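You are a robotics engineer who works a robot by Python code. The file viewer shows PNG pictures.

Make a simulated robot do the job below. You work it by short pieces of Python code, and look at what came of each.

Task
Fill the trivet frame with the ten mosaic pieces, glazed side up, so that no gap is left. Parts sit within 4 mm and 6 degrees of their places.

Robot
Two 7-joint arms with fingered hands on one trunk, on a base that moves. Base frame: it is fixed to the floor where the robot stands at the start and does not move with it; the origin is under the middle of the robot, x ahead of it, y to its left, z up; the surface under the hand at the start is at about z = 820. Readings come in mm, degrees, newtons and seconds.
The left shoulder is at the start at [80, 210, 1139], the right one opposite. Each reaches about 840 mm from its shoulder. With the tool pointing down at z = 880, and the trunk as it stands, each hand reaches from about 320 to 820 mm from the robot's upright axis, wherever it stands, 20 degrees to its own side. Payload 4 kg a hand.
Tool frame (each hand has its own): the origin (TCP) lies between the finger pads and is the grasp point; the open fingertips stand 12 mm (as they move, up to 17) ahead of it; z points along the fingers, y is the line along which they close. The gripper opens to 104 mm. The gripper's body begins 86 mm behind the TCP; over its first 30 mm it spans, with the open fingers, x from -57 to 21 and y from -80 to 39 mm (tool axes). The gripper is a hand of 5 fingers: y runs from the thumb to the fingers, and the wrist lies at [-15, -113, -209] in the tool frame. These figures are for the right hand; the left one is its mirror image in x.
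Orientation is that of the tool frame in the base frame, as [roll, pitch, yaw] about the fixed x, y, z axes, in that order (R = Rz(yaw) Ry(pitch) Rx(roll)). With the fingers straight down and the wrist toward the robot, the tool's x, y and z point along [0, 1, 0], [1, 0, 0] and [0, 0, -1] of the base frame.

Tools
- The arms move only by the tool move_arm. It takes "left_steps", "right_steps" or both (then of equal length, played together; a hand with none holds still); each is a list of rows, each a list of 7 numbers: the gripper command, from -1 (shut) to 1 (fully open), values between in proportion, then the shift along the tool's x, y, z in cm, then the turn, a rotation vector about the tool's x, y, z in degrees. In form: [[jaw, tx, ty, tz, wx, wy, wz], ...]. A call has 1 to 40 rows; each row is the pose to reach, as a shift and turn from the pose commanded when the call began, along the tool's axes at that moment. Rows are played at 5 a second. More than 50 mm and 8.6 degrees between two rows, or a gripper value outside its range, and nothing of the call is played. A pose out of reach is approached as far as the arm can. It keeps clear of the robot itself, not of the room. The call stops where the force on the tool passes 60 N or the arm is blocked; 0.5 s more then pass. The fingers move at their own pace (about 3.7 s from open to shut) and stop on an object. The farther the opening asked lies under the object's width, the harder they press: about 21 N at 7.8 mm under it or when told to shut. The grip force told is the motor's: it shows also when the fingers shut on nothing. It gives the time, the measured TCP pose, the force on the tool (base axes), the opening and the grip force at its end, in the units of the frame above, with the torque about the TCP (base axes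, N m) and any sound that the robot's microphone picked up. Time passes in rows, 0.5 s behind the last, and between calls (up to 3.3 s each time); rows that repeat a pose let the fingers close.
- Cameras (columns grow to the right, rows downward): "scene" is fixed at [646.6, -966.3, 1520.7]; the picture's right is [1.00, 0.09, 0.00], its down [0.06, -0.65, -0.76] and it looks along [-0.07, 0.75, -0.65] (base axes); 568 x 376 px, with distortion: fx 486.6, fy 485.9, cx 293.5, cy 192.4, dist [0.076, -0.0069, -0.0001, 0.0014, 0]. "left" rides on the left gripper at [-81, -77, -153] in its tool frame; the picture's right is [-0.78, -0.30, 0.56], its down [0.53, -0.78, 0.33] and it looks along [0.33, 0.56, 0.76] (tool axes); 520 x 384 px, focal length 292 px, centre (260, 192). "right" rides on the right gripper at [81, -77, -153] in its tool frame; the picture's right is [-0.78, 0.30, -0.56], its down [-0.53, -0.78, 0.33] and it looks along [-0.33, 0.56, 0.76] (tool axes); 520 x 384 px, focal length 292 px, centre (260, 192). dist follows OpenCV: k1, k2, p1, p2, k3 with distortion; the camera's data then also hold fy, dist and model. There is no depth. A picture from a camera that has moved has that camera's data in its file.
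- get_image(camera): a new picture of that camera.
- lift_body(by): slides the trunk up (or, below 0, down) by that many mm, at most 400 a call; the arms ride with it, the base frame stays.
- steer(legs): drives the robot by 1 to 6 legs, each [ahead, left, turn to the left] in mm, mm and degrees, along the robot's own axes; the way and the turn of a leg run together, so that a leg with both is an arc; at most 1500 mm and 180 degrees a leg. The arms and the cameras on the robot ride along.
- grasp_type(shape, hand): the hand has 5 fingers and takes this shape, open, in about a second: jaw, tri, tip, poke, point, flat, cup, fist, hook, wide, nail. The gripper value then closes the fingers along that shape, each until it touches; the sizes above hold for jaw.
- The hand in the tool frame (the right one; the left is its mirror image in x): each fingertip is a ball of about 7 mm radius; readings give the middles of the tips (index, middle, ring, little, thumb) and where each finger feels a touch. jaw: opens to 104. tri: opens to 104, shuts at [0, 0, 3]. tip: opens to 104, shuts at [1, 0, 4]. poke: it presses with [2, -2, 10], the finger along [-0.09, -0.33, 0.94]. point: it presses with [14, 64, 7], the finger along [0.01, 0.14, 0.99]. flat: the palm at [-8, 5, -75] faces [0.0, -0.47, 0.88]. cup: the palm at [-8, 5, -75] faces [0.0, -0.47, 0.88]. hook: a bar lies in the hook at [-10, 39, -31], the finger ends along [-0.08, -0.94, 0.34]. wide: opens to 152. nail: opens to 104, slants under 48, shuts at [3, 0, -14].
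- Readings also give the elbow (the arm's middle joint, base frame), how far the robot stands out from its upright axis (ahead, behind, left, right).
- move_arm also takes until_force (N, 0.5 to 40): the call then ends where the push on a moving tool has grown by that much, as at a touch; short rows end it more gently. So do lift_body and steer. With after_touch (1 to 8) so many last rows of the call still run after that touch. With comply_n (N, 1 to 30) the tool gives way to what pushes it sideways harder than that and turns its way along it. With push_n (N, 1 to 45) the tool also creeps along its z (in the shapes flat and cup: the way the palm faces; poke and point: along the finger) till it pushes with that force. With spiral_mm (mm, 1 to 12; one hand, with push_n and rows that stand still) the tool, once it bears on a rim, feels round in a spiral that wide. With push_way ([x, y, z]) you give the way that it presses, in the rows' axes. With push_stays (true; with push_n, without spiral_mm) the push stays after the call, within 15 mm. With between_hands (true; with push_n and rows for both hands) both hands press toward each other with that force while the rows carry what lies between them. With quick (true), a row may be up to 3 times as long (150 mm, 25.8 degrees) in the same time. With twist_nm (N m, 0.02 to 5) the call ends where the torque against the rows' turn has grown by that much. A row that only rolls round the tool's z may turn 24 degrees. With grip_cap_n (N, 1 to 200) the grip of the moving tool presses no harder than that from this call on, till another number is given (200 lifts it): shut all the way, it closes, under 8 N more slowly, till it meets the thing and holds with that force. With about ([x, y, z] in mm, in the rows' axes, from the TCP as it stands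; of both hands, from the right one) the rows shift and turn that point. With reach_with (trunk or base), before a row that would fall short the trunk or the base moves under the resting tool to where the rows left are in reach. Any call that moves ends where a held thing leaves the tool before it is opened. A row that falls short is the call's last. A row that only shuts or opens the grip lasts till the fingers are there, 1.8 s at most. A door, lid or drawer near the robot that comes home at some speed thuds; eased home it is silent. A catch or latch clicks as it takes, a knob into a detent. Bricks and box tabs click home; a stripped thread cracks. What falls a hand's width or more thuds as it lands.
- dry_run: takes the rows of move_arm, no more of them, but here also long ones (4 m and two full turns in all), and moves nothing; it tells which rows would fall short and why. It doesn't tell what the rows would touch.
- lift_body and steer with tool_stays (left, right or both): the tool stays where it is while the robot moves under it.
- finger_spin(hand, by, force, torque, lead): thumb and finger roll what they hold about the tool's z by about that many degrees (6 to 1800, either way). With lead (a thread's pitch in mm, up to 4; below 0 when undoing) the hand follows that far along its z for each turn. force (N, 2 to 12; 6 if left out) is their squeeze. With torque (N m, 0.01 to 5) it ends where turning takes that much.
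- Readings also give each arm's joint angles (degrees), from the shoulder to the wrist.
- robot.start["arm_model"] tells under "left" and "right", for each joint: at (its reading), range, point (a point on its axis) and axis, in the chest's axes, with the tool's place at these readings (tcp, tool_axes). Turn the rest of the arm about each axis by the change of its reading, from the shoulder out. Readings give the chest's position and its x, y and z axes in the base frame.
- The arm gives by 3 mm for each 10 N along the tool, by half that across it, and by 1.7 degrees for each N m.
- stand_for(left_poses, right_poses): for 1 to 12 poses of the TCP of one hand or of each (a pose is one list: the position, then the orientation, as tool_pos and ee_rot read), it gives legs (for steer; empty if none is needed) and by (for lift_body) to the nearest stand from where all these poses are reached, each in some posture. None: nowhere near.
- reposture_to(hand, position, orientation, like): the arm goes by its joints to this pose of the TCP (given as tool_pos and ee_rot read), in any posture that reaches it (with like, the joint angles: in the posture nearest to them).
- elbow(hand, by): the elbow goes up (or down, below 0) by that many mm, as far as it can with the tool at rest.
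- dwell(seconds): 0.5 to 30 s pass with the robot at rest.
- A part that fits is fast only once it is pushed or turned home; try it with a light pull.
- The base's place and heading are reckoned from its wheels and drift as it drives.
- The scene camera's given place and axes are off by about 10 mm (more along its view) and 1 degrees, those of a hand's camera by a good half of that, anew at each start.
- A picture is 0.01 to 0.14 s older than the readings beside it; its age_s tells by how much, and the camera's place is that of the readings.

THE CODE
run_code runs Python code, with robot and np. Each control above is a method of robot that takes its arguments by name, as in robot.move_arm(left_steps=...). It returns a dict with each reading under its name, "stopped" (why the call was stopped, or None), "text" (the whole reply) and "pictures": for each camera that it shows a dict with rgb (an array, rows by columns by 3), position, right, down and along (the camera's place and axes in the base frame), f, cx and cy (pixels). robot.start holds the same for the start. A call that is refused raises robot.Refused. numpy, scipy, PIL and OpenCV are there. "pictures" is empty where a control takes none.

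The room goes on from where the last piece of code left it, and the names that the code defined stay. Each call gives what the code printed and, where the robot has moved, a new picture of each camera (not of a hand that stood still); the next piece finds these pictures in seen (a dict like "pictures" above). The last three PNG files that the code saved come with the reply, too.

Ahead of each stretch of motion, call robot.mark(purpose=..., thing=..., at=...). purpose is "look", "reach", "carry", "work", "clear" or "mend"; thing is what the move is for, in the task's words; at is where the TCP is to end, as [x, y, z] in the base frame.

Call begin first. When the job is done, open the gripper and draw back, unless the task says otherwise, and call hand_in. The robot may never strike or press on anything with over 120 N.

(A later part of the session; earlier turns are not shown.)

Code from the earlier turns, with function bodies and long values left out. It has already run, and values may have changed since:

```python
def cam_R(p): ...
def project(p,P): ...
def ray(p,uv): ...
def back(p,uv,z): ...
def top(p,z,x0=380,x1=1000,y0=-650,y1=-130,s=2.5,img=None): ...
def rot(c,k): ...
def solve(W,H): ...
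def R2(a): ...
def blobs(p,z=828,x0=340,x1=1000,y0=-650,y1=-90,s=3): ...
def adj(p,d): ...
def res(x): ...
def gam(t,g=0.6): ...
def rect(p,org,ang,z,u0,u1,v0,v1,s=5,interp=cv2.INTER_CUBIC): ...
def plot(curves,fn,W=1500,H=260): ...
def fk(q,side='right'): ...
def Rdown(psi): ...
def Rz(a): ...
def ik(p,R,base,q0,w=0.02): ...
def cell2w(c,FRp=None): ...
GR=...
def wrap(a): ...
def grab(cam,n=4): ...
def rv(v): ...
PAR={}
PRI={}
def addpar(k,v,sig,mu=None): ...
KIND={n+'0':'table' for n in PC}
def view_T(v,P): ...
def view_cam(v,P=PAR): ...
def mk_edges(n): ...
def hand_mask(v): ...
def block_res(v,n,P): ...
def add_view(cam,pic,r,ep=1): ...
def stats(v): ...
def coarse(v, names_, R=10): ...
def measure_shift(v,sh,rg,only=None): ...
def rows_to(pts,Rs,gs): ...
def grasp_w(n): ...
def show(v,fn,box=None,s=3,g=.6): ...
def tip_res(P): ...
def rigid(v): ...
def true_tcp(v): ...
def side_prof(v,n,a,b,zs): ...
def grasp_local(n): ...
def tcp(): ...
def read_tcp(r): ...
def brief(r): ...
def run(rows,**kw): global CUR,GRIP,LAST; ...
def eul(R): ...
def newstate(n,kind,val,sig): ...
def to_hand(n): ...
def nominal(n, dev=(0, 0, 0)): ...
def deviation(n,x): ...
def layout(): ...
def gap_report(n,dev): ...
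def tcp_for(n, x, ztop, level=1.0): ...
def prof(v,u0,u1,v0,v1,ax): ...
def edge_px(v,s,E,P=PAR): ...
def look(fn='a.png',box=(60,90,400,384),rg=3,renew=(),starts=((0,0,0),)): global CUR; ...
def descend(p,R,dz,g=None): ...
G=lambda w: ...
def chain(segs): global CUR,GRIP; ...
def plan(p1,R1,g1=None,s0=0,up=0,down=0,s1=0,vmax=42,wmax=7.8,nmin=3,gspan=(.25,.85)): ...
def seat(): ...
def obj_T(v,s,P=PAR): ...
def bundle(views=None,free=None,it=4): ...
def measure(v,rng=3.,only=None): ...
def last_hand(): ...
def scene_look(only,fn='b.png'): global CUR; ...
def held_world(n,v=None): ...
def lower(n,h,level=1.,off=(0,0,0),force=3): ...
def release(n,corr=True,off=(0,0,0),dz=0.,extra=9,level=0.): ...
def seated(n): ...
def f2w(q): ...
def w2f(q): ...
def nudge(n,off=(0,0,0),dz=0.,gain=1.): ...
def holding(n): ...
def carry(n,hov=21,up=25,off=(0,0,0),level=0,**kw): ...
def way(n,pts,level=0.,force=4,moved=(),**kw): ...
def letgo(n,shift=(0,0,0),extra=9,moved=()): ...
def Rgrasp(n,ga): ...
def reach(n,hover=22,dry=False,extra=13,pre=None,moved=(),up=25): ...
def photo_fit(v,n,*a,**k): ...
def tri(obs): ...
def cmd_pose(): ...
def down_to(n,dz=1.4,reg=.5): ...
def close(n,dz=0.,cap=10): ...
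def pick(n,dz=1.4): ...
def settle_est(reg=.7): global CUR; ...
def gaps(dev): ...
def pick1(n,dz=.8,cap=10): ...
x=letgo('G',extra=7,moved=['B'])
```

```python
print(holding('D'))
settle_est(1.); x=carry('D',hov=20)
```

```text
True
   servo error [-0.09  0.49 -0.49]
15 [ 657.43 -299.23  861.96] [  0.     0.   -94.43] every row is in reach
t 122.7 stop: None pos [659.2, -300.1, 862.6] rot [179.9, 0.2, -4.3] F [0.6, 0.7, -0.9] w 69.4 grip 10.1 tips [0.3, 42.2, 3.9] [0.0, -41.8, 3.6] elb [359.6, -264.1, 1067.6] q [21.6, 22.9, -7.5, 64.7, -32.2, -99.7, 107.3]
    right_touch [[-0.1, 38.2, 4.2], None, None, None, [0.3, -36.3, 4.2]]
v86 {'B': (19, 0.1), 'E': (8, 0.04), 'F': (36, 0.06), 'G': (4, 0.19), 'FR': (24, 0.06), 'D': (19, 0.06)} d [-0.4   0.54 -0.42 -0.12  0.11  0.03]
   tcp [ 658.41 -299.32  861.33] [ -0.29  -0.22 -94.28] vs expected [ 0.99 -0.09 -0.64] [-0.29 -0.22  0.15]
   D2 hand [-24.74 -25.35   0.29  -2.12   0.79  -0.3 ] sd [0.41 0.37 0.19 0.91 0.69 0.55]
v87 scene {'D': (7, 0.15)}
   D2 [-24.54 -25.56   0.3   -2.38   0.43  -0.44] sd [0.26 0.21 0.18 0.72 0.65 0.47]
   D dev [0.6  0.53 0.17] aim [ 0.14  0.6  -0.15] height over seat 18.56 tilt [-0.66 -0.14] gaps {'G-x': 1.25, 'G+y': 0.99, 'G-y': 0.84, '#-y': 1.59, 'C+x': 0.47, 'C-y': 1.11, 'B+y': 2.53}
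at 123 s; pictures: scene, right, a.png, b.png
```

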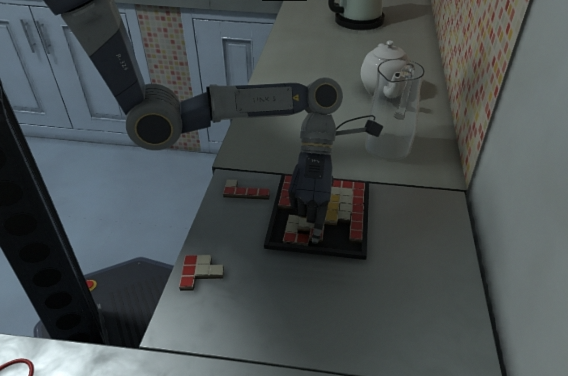

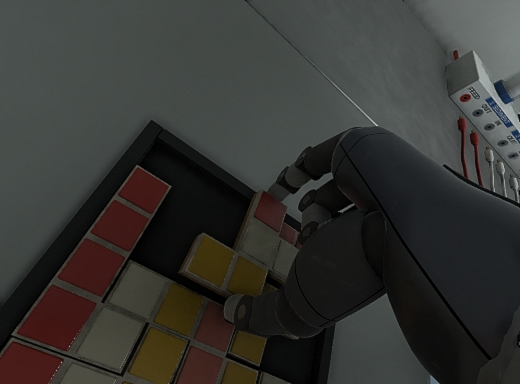

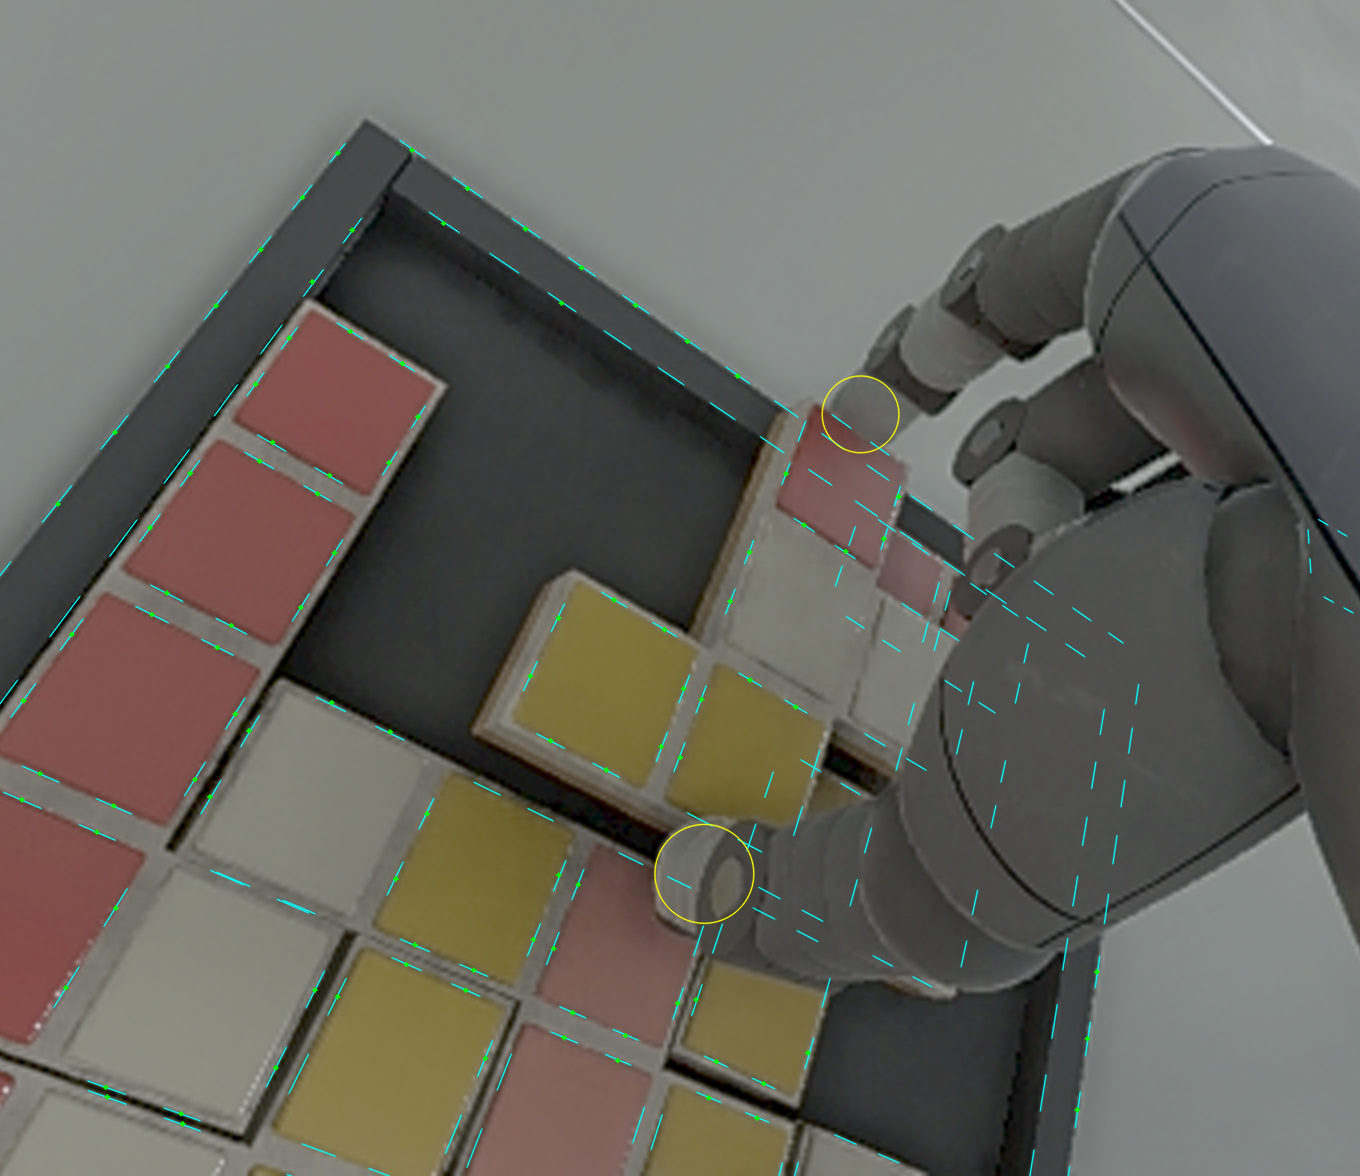

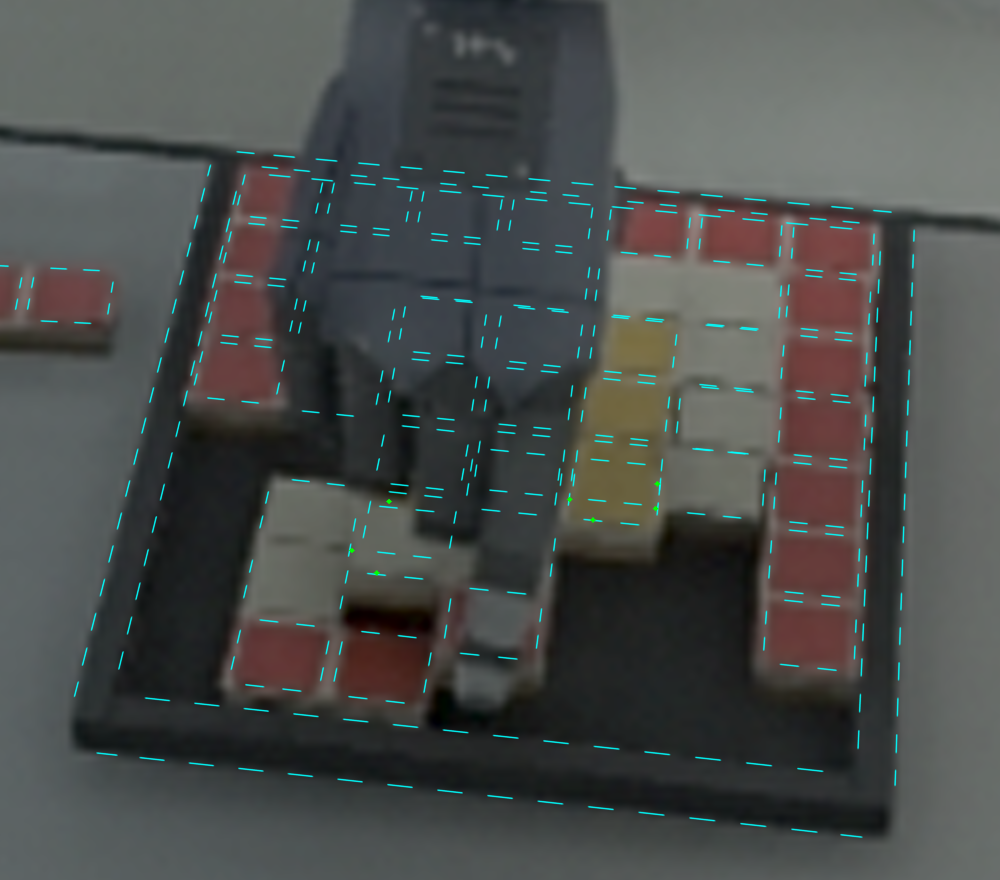

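```python
settle_est(.6); x=way('D',[(0.7,0.7,-0.2,14.5),(0.7,0.7,-0.2,11.5),(0.7,0.7,-0.2,10.8)],level=0.,force=3)
```

```text
servo error [ 1.52 -0.58  0.08]
t 123.6 stop: None pos [658.0, -298.6, 852.6] rot [-179.7, 0.0, -4.6] F [0.5, -0.3, -1.6] w 69.4 grip 9.7 tips [0.3, 42.2, 3.9] [0.0, -41.8, 3.6] elb [357.0, -263.9, 1065.9] q [21.5, 22.7, -7.3, 63.7, -31.8, -98.4, 108.3]
    right_touch [[0.4, 38.1, 4.8], None, None, None, [0.0, -36.8, 3.7]]
v88 {'B': (19, 0.06), 'E': (9, 0.05), 'F': (36, 0.04), 'G': (4, 0.12), 'FR': (25, 0.04), 'D': (19, 0.04)} d [-0.55 -0.12  1.07 -0.08  0.07  0.06]
   tcp [ 657.66 -298.82  853.13] [ -0.09   0.22 -94.57] vs expected [-0.82  0.34 -0.41] [-0.09  0.22  0.08]
   D3 hand [-24.74 -25.39   0.26  -2.11   0.68  -0.26] sd [0.41 0.37 0.18 0.92 0.67 0.54]
v89 scene {'D': (7, 0.17)}
   D3 [-24.8  -25.34   0.24  -1.91   0.58  -0.14] sd [0.24 0.21 0.17 0.68 0.55 0.44]
   D dev [ 0.04  1.22 -0.2 ] aim [ 0.15  0.6  -0.16] height over seat 10.87 tilt [ 0.08 -0.49] gaps {'G-x': 0.86, 'G+y': 0.22, 'G-y': 1.75, '#-y': 2.27, 'C+x': 1.3, 'C-y': 1.72, 'B+y': 1.77}
at 124 s; pictures: scene, right, a.png, b.png
```

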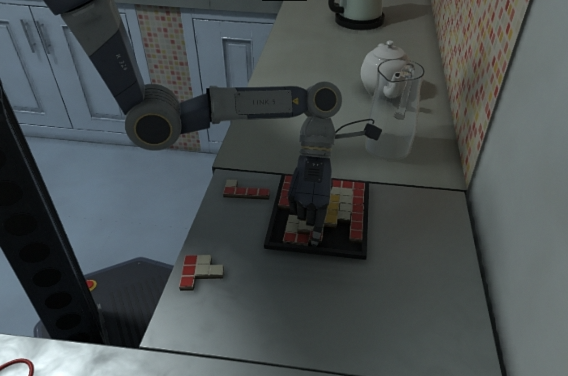

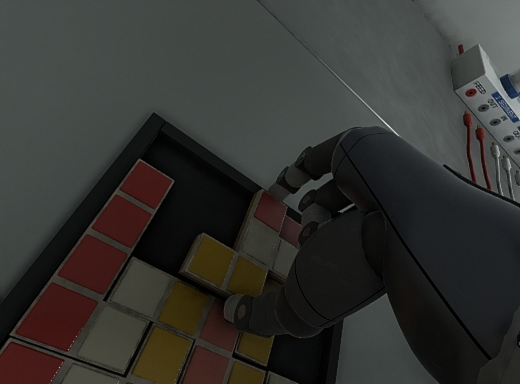

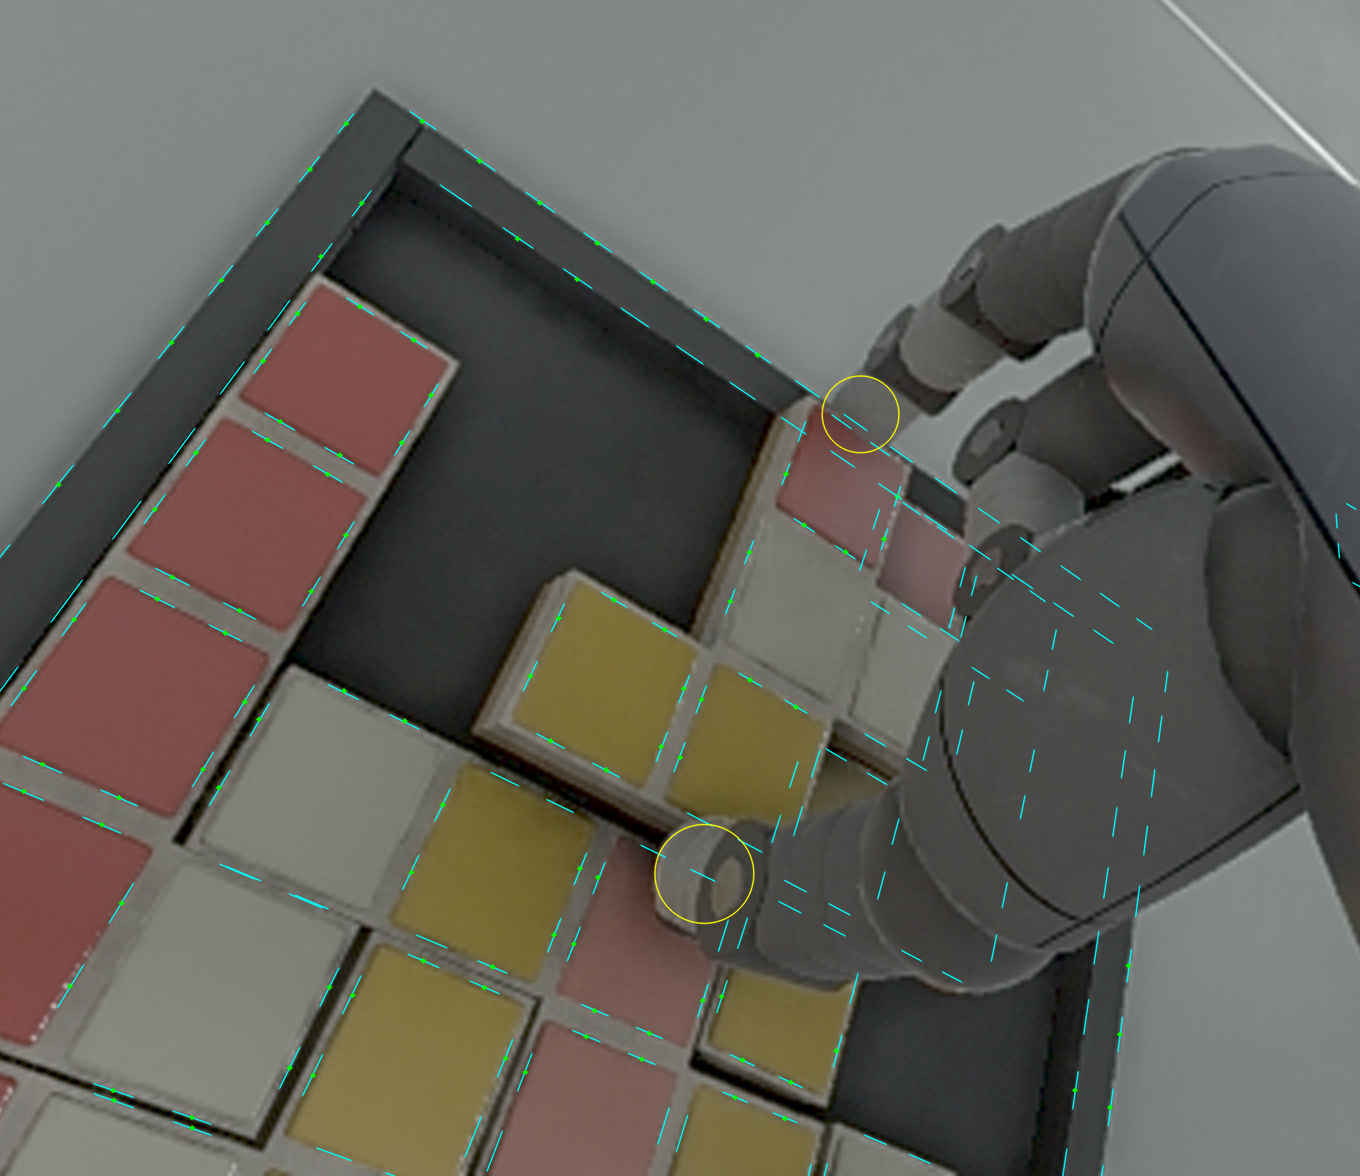

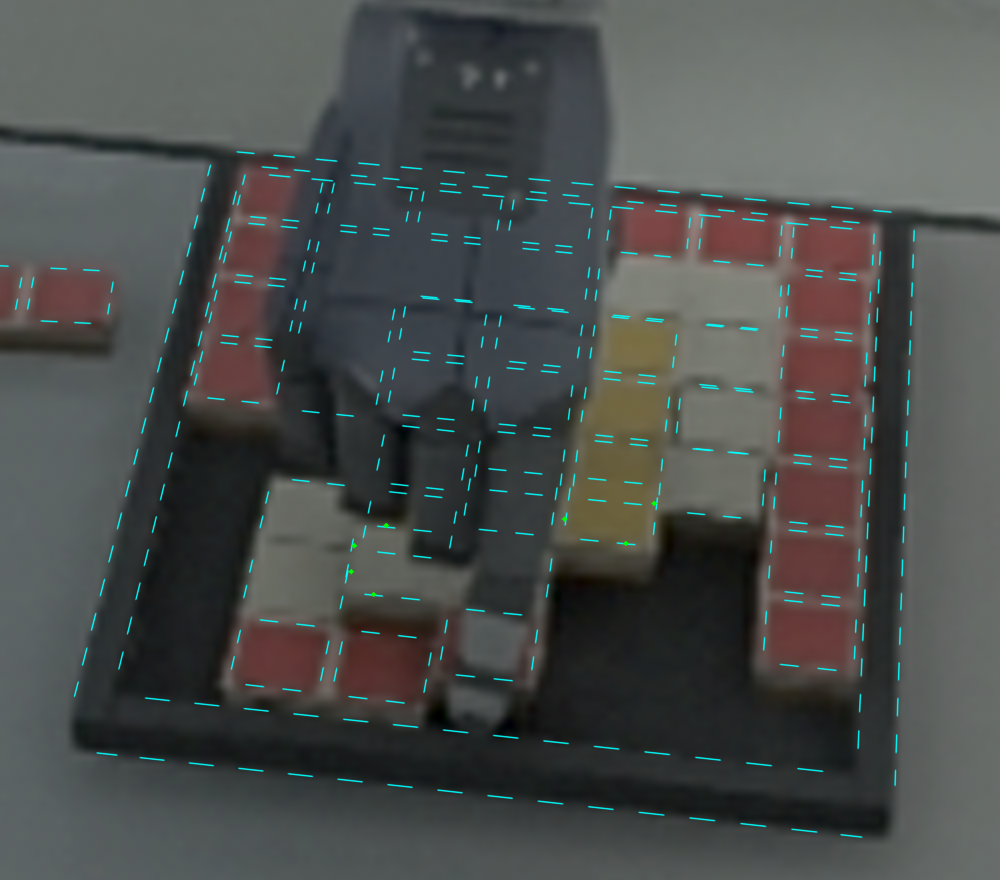

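```python
settle_est(.25); x=way('D',[(0.6,0.55,-0.3,10.2)],force=None)
```

```text
servo error [ 0.05 -0.09 -0.94]
t 124.0 stop: None pos [658.3, -299.8, 854.1] rot [-179.7, 0.0, -4.6] F [-0.2, -0.1, -1.0] w 69.4 grip 10.0 tips [0.3, 42.2, 3.9] [0.0, -41.8, 3.6] elb [357.0, -263.9, 1065.9] q [21.6, 22.8, -7.3, 63.5, -31.9, -98.3, 108.3]
    right_touch [[-0.4, 37.6, 4.4], None, None, None, [-0.4, -37.2, 3.8]]
v90 {'B': (20, 0.07), 'E': (7, 0.04), 'F': (36, 0.03), 'G': (4, 0.09), 'FR': (24, 0.03), 'D': (19, 0.05)} d [-0.44  0.3   0.21 -0.06  0.05  0.06]
   tcp [ 658.19 -299.2   852.88] [ -0.07   0.24 -94.56] vs expected [0.02 0.31 0.4 ] [-0.07  0.24  0.11]
   D4 hand [-24.7  -25.42   0.28  -2.24   0.76  -0.3 ] sd [0.41 0.36 0.18 0.91 0.67 0.54]
v91 scene {'D': (7, 0.17)}
   D4 [-24.69 -25.46   0.25  -2.09   0.46  -0.18] sd [0.24 0.21 0.17 0.68 0.6  0.44]
   D dev [ 0.46  0.77 -0.18] aim [ 0.16  0.6  -0.17] height over seat 10.41 tilt [ 0.05 -0.39] gaps {'G-x': 1.24, 'G+y': 0.66, 'G-y': 1.28, '#-y': 1.83, 'C+x': 0.86, 'C-y': 1.27, 'B+y': 2.22}
at 124 s; pictures: scene, a.png, b.png
```

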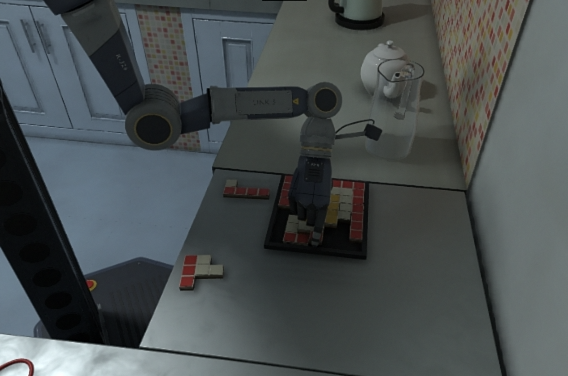

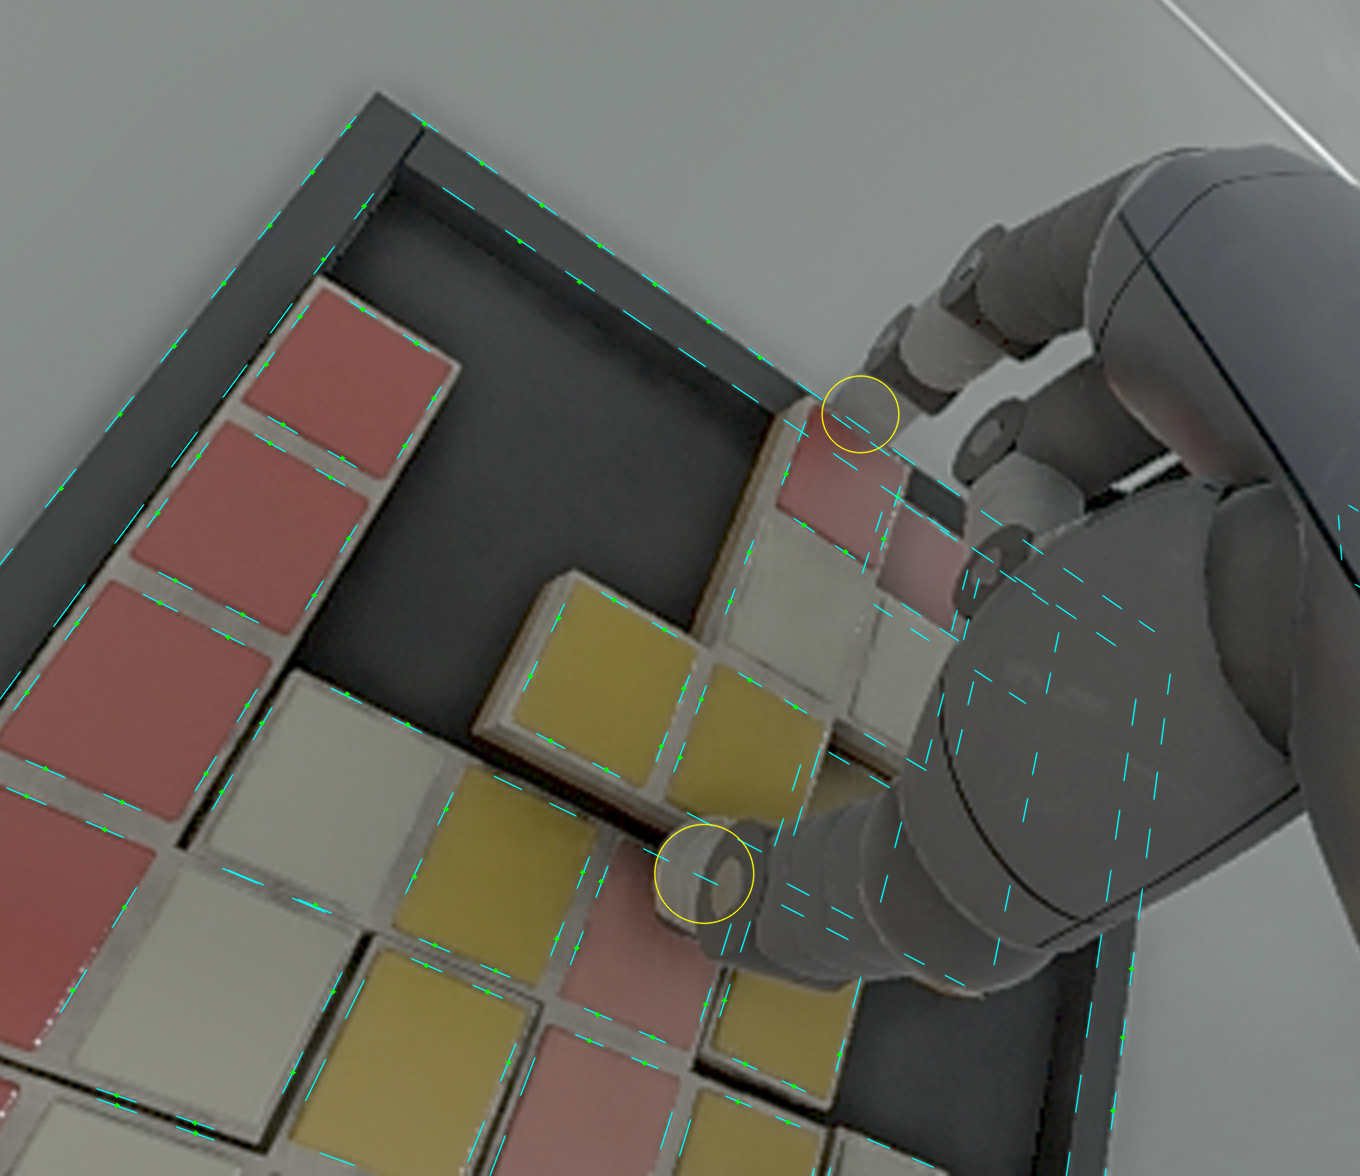

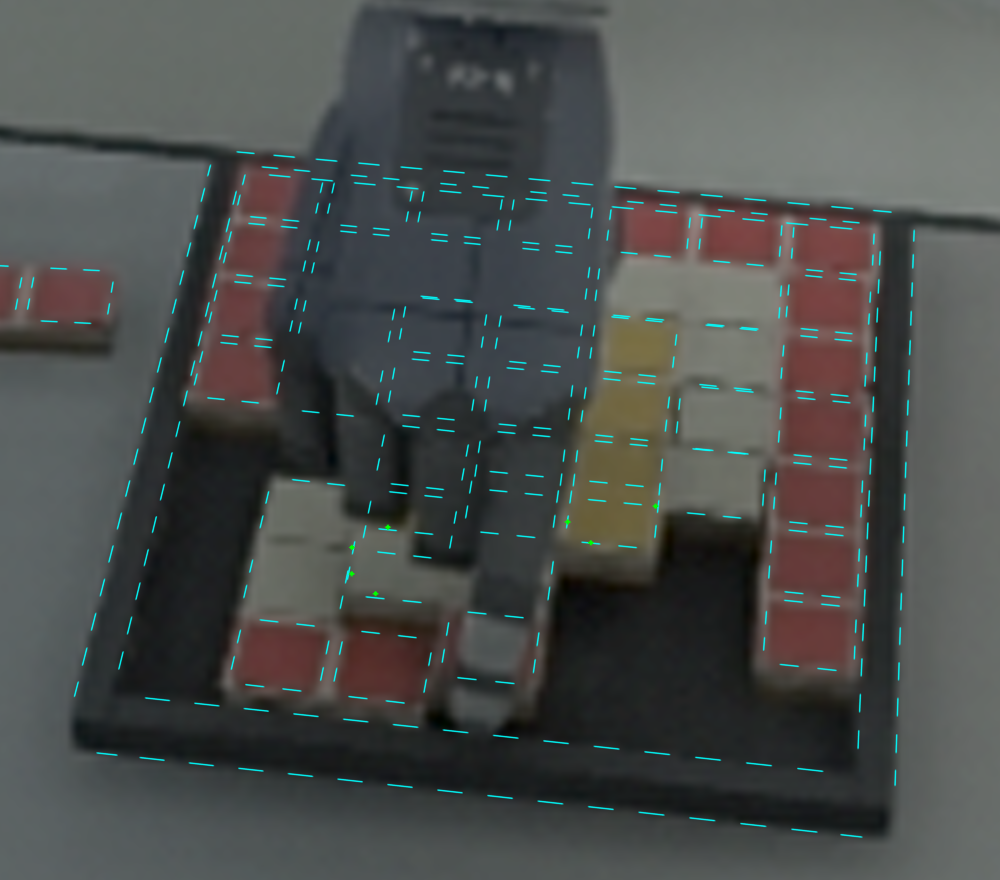

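```python
x=letgo('D',extra=7)
```

```text
D dev [ 0.46  0.77 -0.18] aim [ 0.16  0.6  -0.17] height over seat 10.41 tilt [ 0.05 -0.39] gaps {'G-x': 1.24, 'G+y': 0.66, 'G-y': 1.28, '#-y': 1.83, 'C+x': 0.86, 'C-y': 1.27, 'B+y': 2.22}
t 125.3 stop: None pos [658.4, -299.8, 854.3] rot [-179.7, -0.1, -4.6] F [-0.1, -0.3, 0.0] w 80.6 grip 0.0 tips [0.1, 47.7, 3.4] [-0.8, -48.9, 3.1] elb [357.0, -263.9, 1065.9] q [21.6, 22.8, -7.2, 63.5, -31.9, -98.3, 108.3]
    right_mean force [0.08, 0.14, -0.21]
v92 {'B': (21, 0.07), 'E': (7, 0.04), 'F': (36, 0.04), 'G': (5, 0.13), 'FR': (25, 0.03), 'D': (23, 0.07)} d [-0.02  0.51 -0.47 -0.05  0.15  0.03]
   tcp [ 658.42 -299.25  853.08] [ -0.03   0.26 -94.57] vs expected [ 0.23 -0.05  0.2 ] [0.04 0.02 0.  ]
   D5 free [ 635.16 -272.78  -94.11  841.1     0.19   -0.25] sd [0.34 0.33 0.15 0.89 0.45 0.57]
v93 scene {}
   D5 [ 635.16 -272.78  -94.11  841.1     0.19   -0.25] sd [0.34 0.33 0.15 0.89 0.45 0.57]
   D dev [0.94 0.68 0.03] aim [0.94 0.68 0.03] height over seat 0.45 tilt [ 0.21 -0.24] gaps {'G-x': 1.59, 'G+y': 0.79, 'G-y': 1.05, '#-y': 1.76, 'C+x': 0.6, 'C-y': 1.1, 'B+y': 2.35}
at 125 s; pictures: scene, right, a.png, b.png
```

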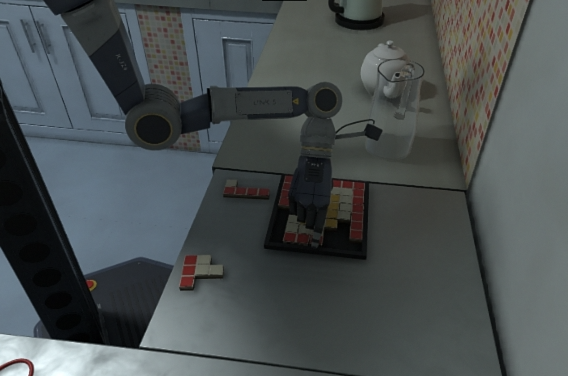

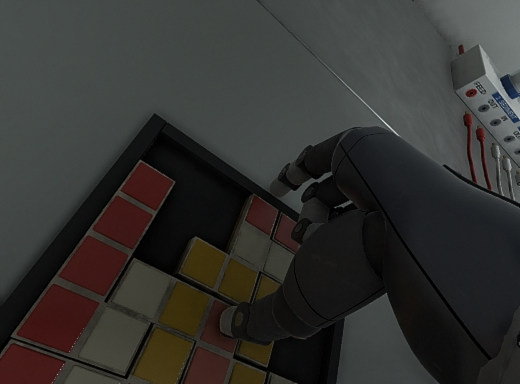

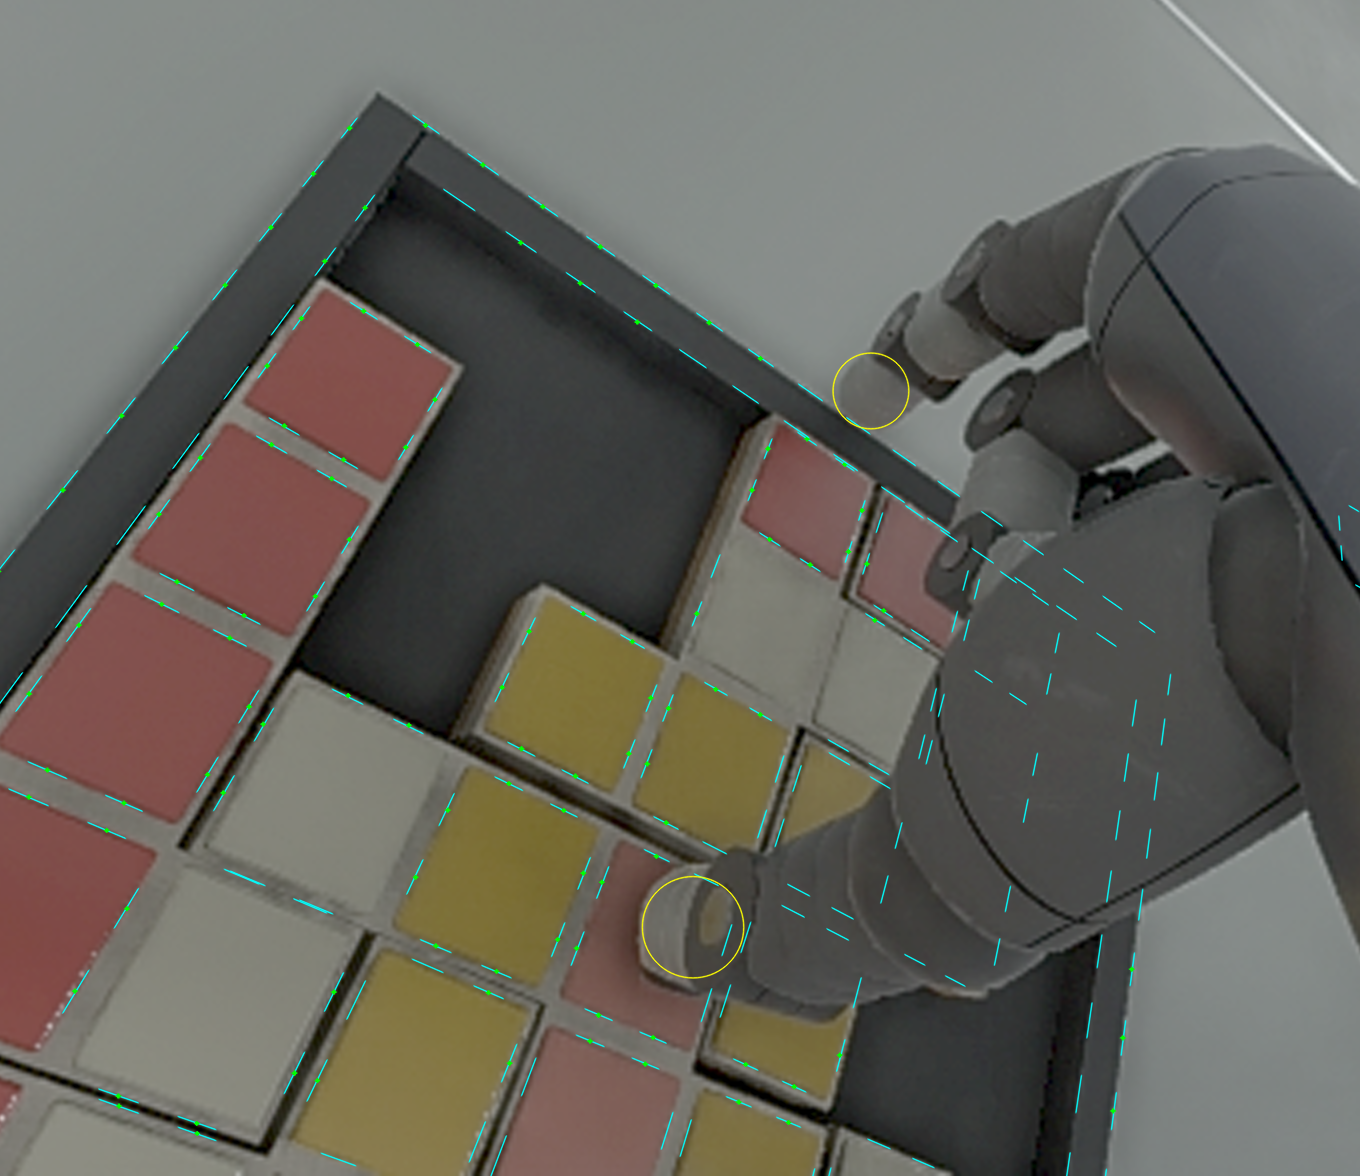

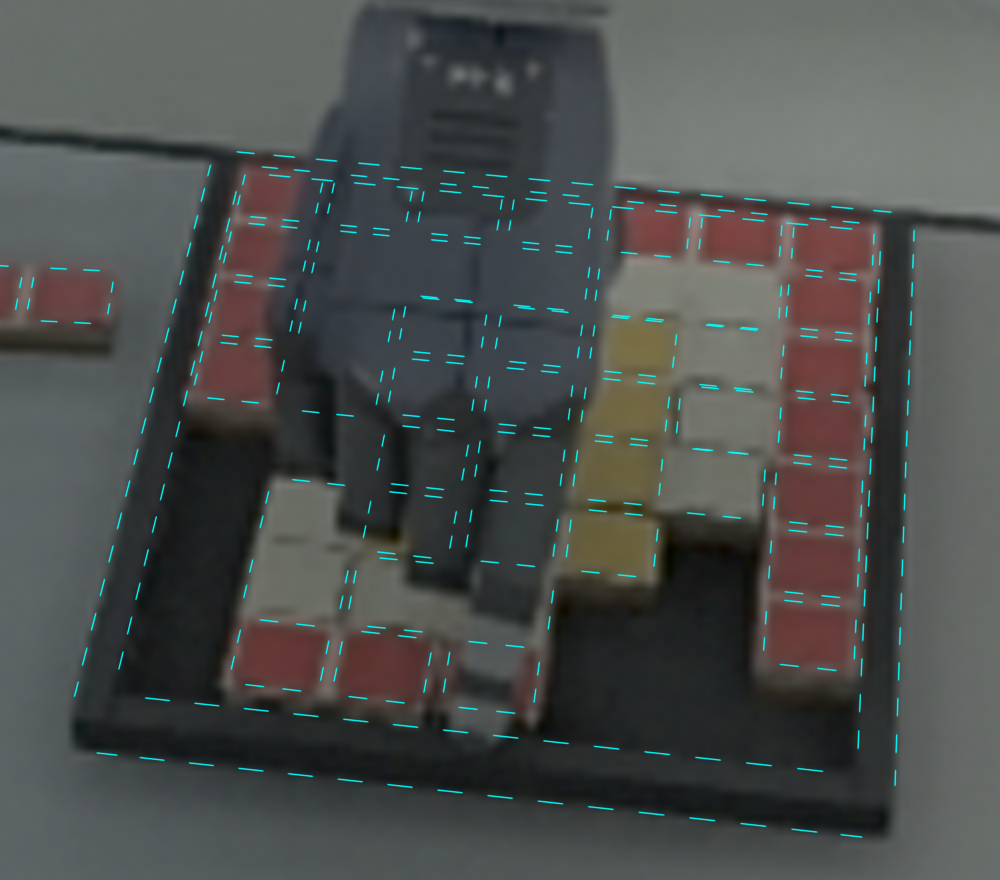

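```python
seated('D'); L=layout()
for n in 'CA': print(n,L[n],gap_report(n,L))
reach('C',dry=True)
```

```text
D dev [0.94 0.68 0.03] aim [0.94 0.68 0.03] height over seat 0.45 tilt [ 0.21 -0.24] gaps {'G-x': 1.59, 'G+y': 0.79, 'G-y': 1.05, '#-y': 1.76, 'C+x': 0.6, 'C-y': 1.1, 'B+y': 2.35}
{'B': [0.19, 2.06, 0.39], 'D': [0.75, 0.48, 0.06], 'E': [0.48, 1.29, -0.42], 'F': [0.97, 1.41, -0.01], 'G': [0.05, 0.7, -0.71], 'H': [0.92, 0.64, -0.0], 'I': [-0.93, 0.98, 0.01], 'J': [-0.73, 0.89, -0.08], 'A': [0.07, 0.86, -0.31], 'C': [0.56, 0.37, -0.29]} {'G-x': 1.39, 'G+y': 1.0, 'G-y': 0.82, '#-y': 1.55, 'C+x': 0.7, 'C-y': 1.03, 'B+y': 2.56} [831.77   8.91  10.96  12.06  -0.54  25.2   -0.28]
C [ 0.56  0.37 -0.29] {'#+x': 0.55, 'F+y': 2.2, '#-y': 1.25, 'D-x': 0.7, 'D+y': 1.03, 'F+x': 1.26, 'B+y': 2.96}
A [ 0.07  0.86 -0.31] {'J+y': 1.07, '#-x': 0.85, 'G+x': 0.79, '#-y': 1.91, 'G-y': 0.89}
10 [ 445.04 -395.68] -84.51598167305443 every row is in reach
every row is in reach
right fingertips at the last pose, as now bent (base frame): [[450.0, -444.0, 851.0], [437.0, -393.0, 903.0], [419.0, -392.0, 914.0], [407.0, -391.0, 919.0], [440.0, -347.0, 852.0]]
at 125 s; pictures: scene
```

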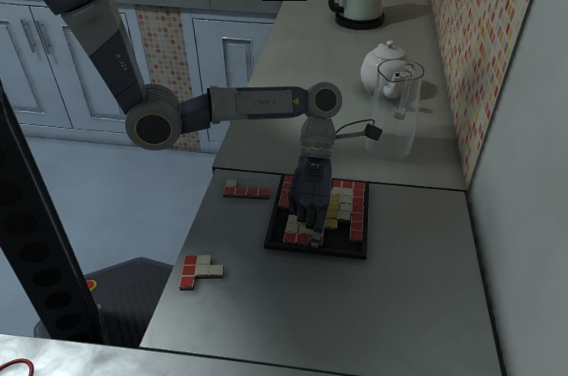

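```python
settle_est(1.); reach('C')
```

```text
servo error [-0.24  0.55  0.2 ]
10 [ 445.04 -395.68] -84.51598167305443 every row is in reach
t 127.7 stop: None pos [445.9, -394.7, 855.2] rot [179.7, -0.1, 5.2] F [0.2, -0.5, 0.3] w 63.4 grip 0.0 tips [0.2, 38.5, 4.6] [0.2, -38.5, 2.8] elb [118.4, -271.5, 1086.9] q [32.6, -24.8, -0.2, 107.1, -37.6, -79.2, 89.0]
v94 {'C': (19, 0.08)} d [ 0.07 -0.17 -0.18  0.   -0.06 -0.05]
   tcp [ 446.51 -395.3   854.73] [  0.27  -0.24 -84.96] vs expected [ 1.47  0.38 -0.34] [ 0.27 -0.24 -0.44]
(array([ 445.03, -395.66]), np.float64(-84.50803638722283), 2)
at 128 s; pictures: scene, right, a.png
```

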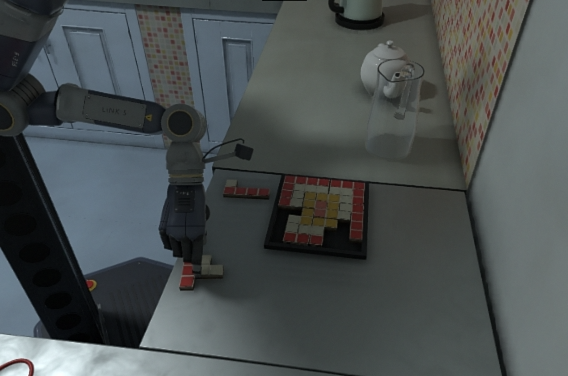

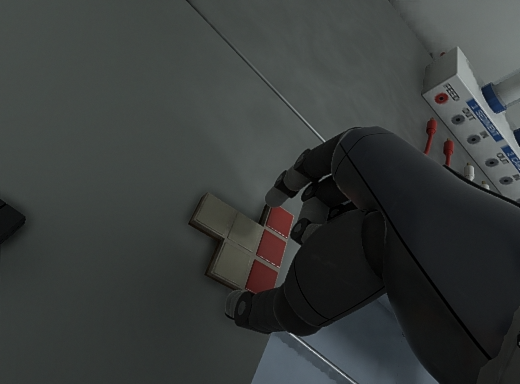

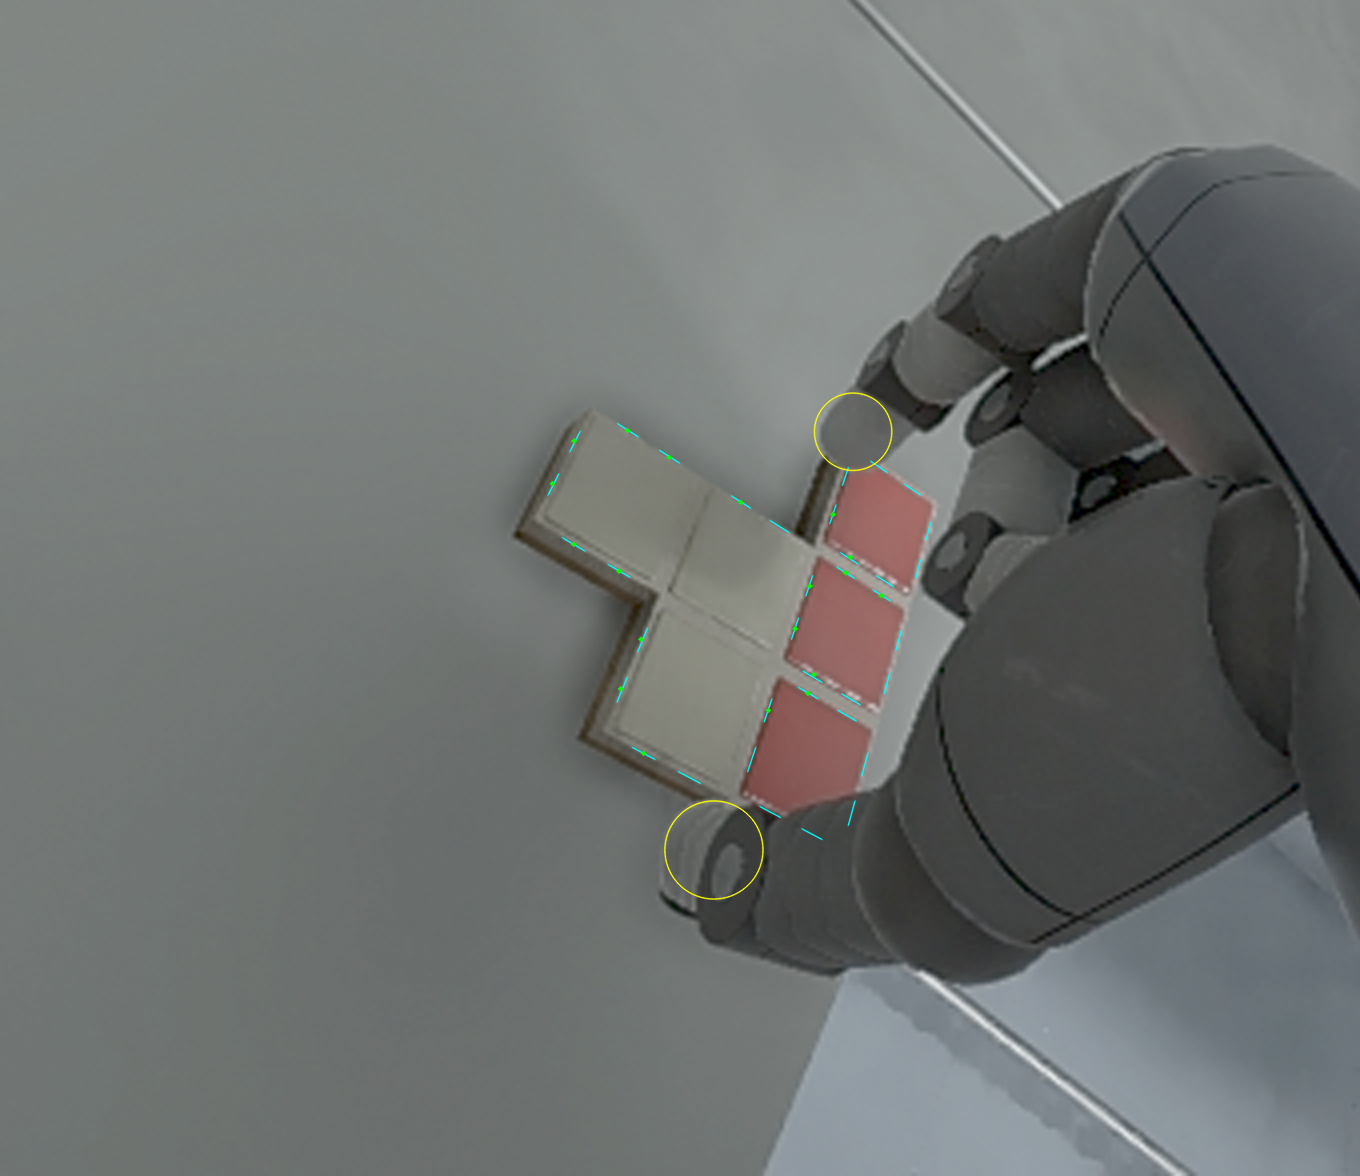

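```python
pick1('C',dz=1.6); print(holding('C'))
```

```text
servo error [ 2.11 -0.07  0.08]
t 130.5 stop: None pos [445.7, -395.6, 835.6] rot [180.0, -0.3, 5.6] F [0.3, -0.6, -0.2] w 42.8 grip 10.0 tips [-0.9, 28.7, 4.2] [0.1, -31.1, 3.8] elb [120.2, -270.9, 1083.6] q [32.4, -24.3, 0.2, 102.9, -37.9, -75.9, 90.7]
    right_touch [[-1.4, 24.4, 3.8], None, None, None, [-0.5, -26.3, 4.2]]
   expected [ 37.   -20.66  90.    -1.6    0.    -0.  ]
v95 {'C': (7, 0.01)} d [ 0.  0.  0. -0.  0.  0.]
   tcp [ 446.4  -396.74  834.89] [  0.17  -0.02 -84.44] vs expected [ 1.29 -0.29  1.52] [ 0.17 -0.02  0.06]
   C1 hand [ 34.34 -22.93  89.9   -1.57  -0.8   -1.25] sd [2.77 1.31 1.57 2.08 3.27 3.63]
   dz 3.124006940662184
True
at 130 s; pictures: scene, right, a.png
```

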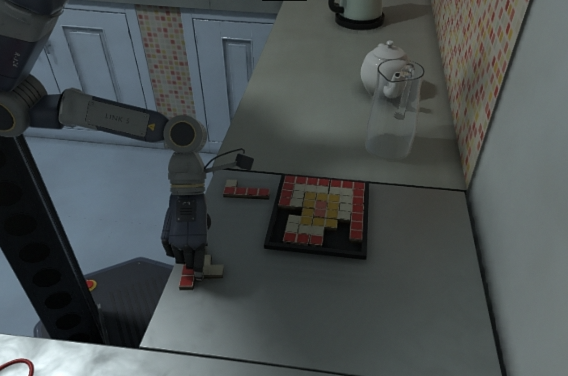

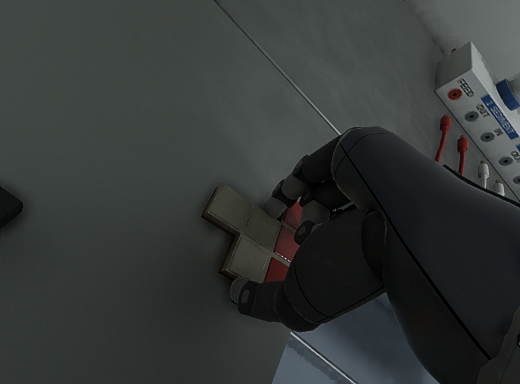

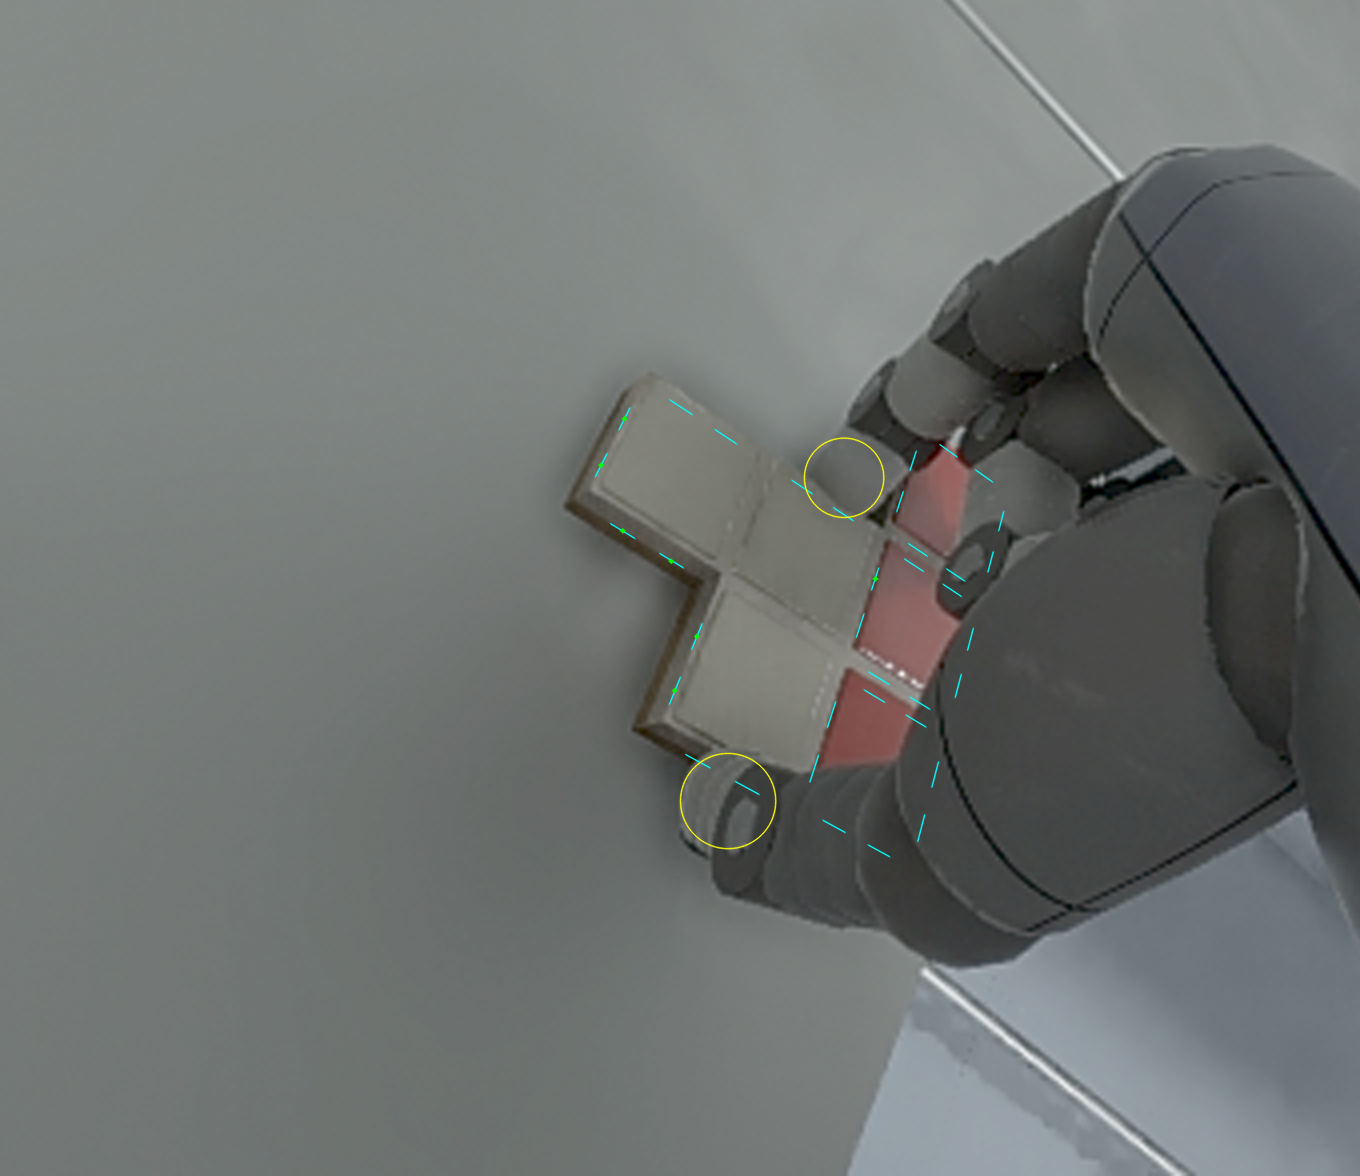

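```python
def edge_fit(v,n,starts):
    s=v['st'][n]; x0=PAR[s].copy(); best=None
    for st in starts:
        x=x0.copy(); x[:len(st)]+=st; PAR[s]=x
        for g in (3.,2.,1.25):
            measure(v,g,[n])
            if n in v['obs']: bundle([v],{s},it=3)
        measure(v,1.,[n])
        if n not in v['obs']: continue
        r=block_res(v,n,PAR); sc=(1/(1+(r/.8)**2)).sum()-.3*(((PAR[s]-x0)/PRI[s][1])**2).sum()
        if best is None or sc>best[0]: best=(sc,PAR[s].copy())
    PAR[s]=x0 if best is None else best[1]; return best and best[0]
_pf2=photo_fit
def photo_fit(v,n,starts=((0,0,0),),**k):
    if n=='C' and KIND[v['st'][n]]!='in': return edge_fit(v,n,[(0,0,0),(2,0,0),(-2,0,0),(0,2,0),(0,-2,0),(0,0,0,-2,5),(0,0,0,-4,10),(0,0,0,2,-5)])
    return _pf2(v,n,starts,**k)
v=last_hand(); addpar('C1',[36.6,-21.9,90,-3.1,0,0],[5,5,5,2,2,2]); print(photo_fit(v,'C')); measure(v,1.25); sd=bundle(it=2); print(stats(v),PAR['C1'],sd['C1']); show(v,'a.png',(170,150,340,310),7,.5)
```

```text
6.862274739558529
{'C': (7, 0.01)} [ 36.33 -23.38  89.15  -2.61  -0.34   0.23] [1.78 1.   1.13 1.31 1.48 1.62]
at 130 s; pictures: a.png
```

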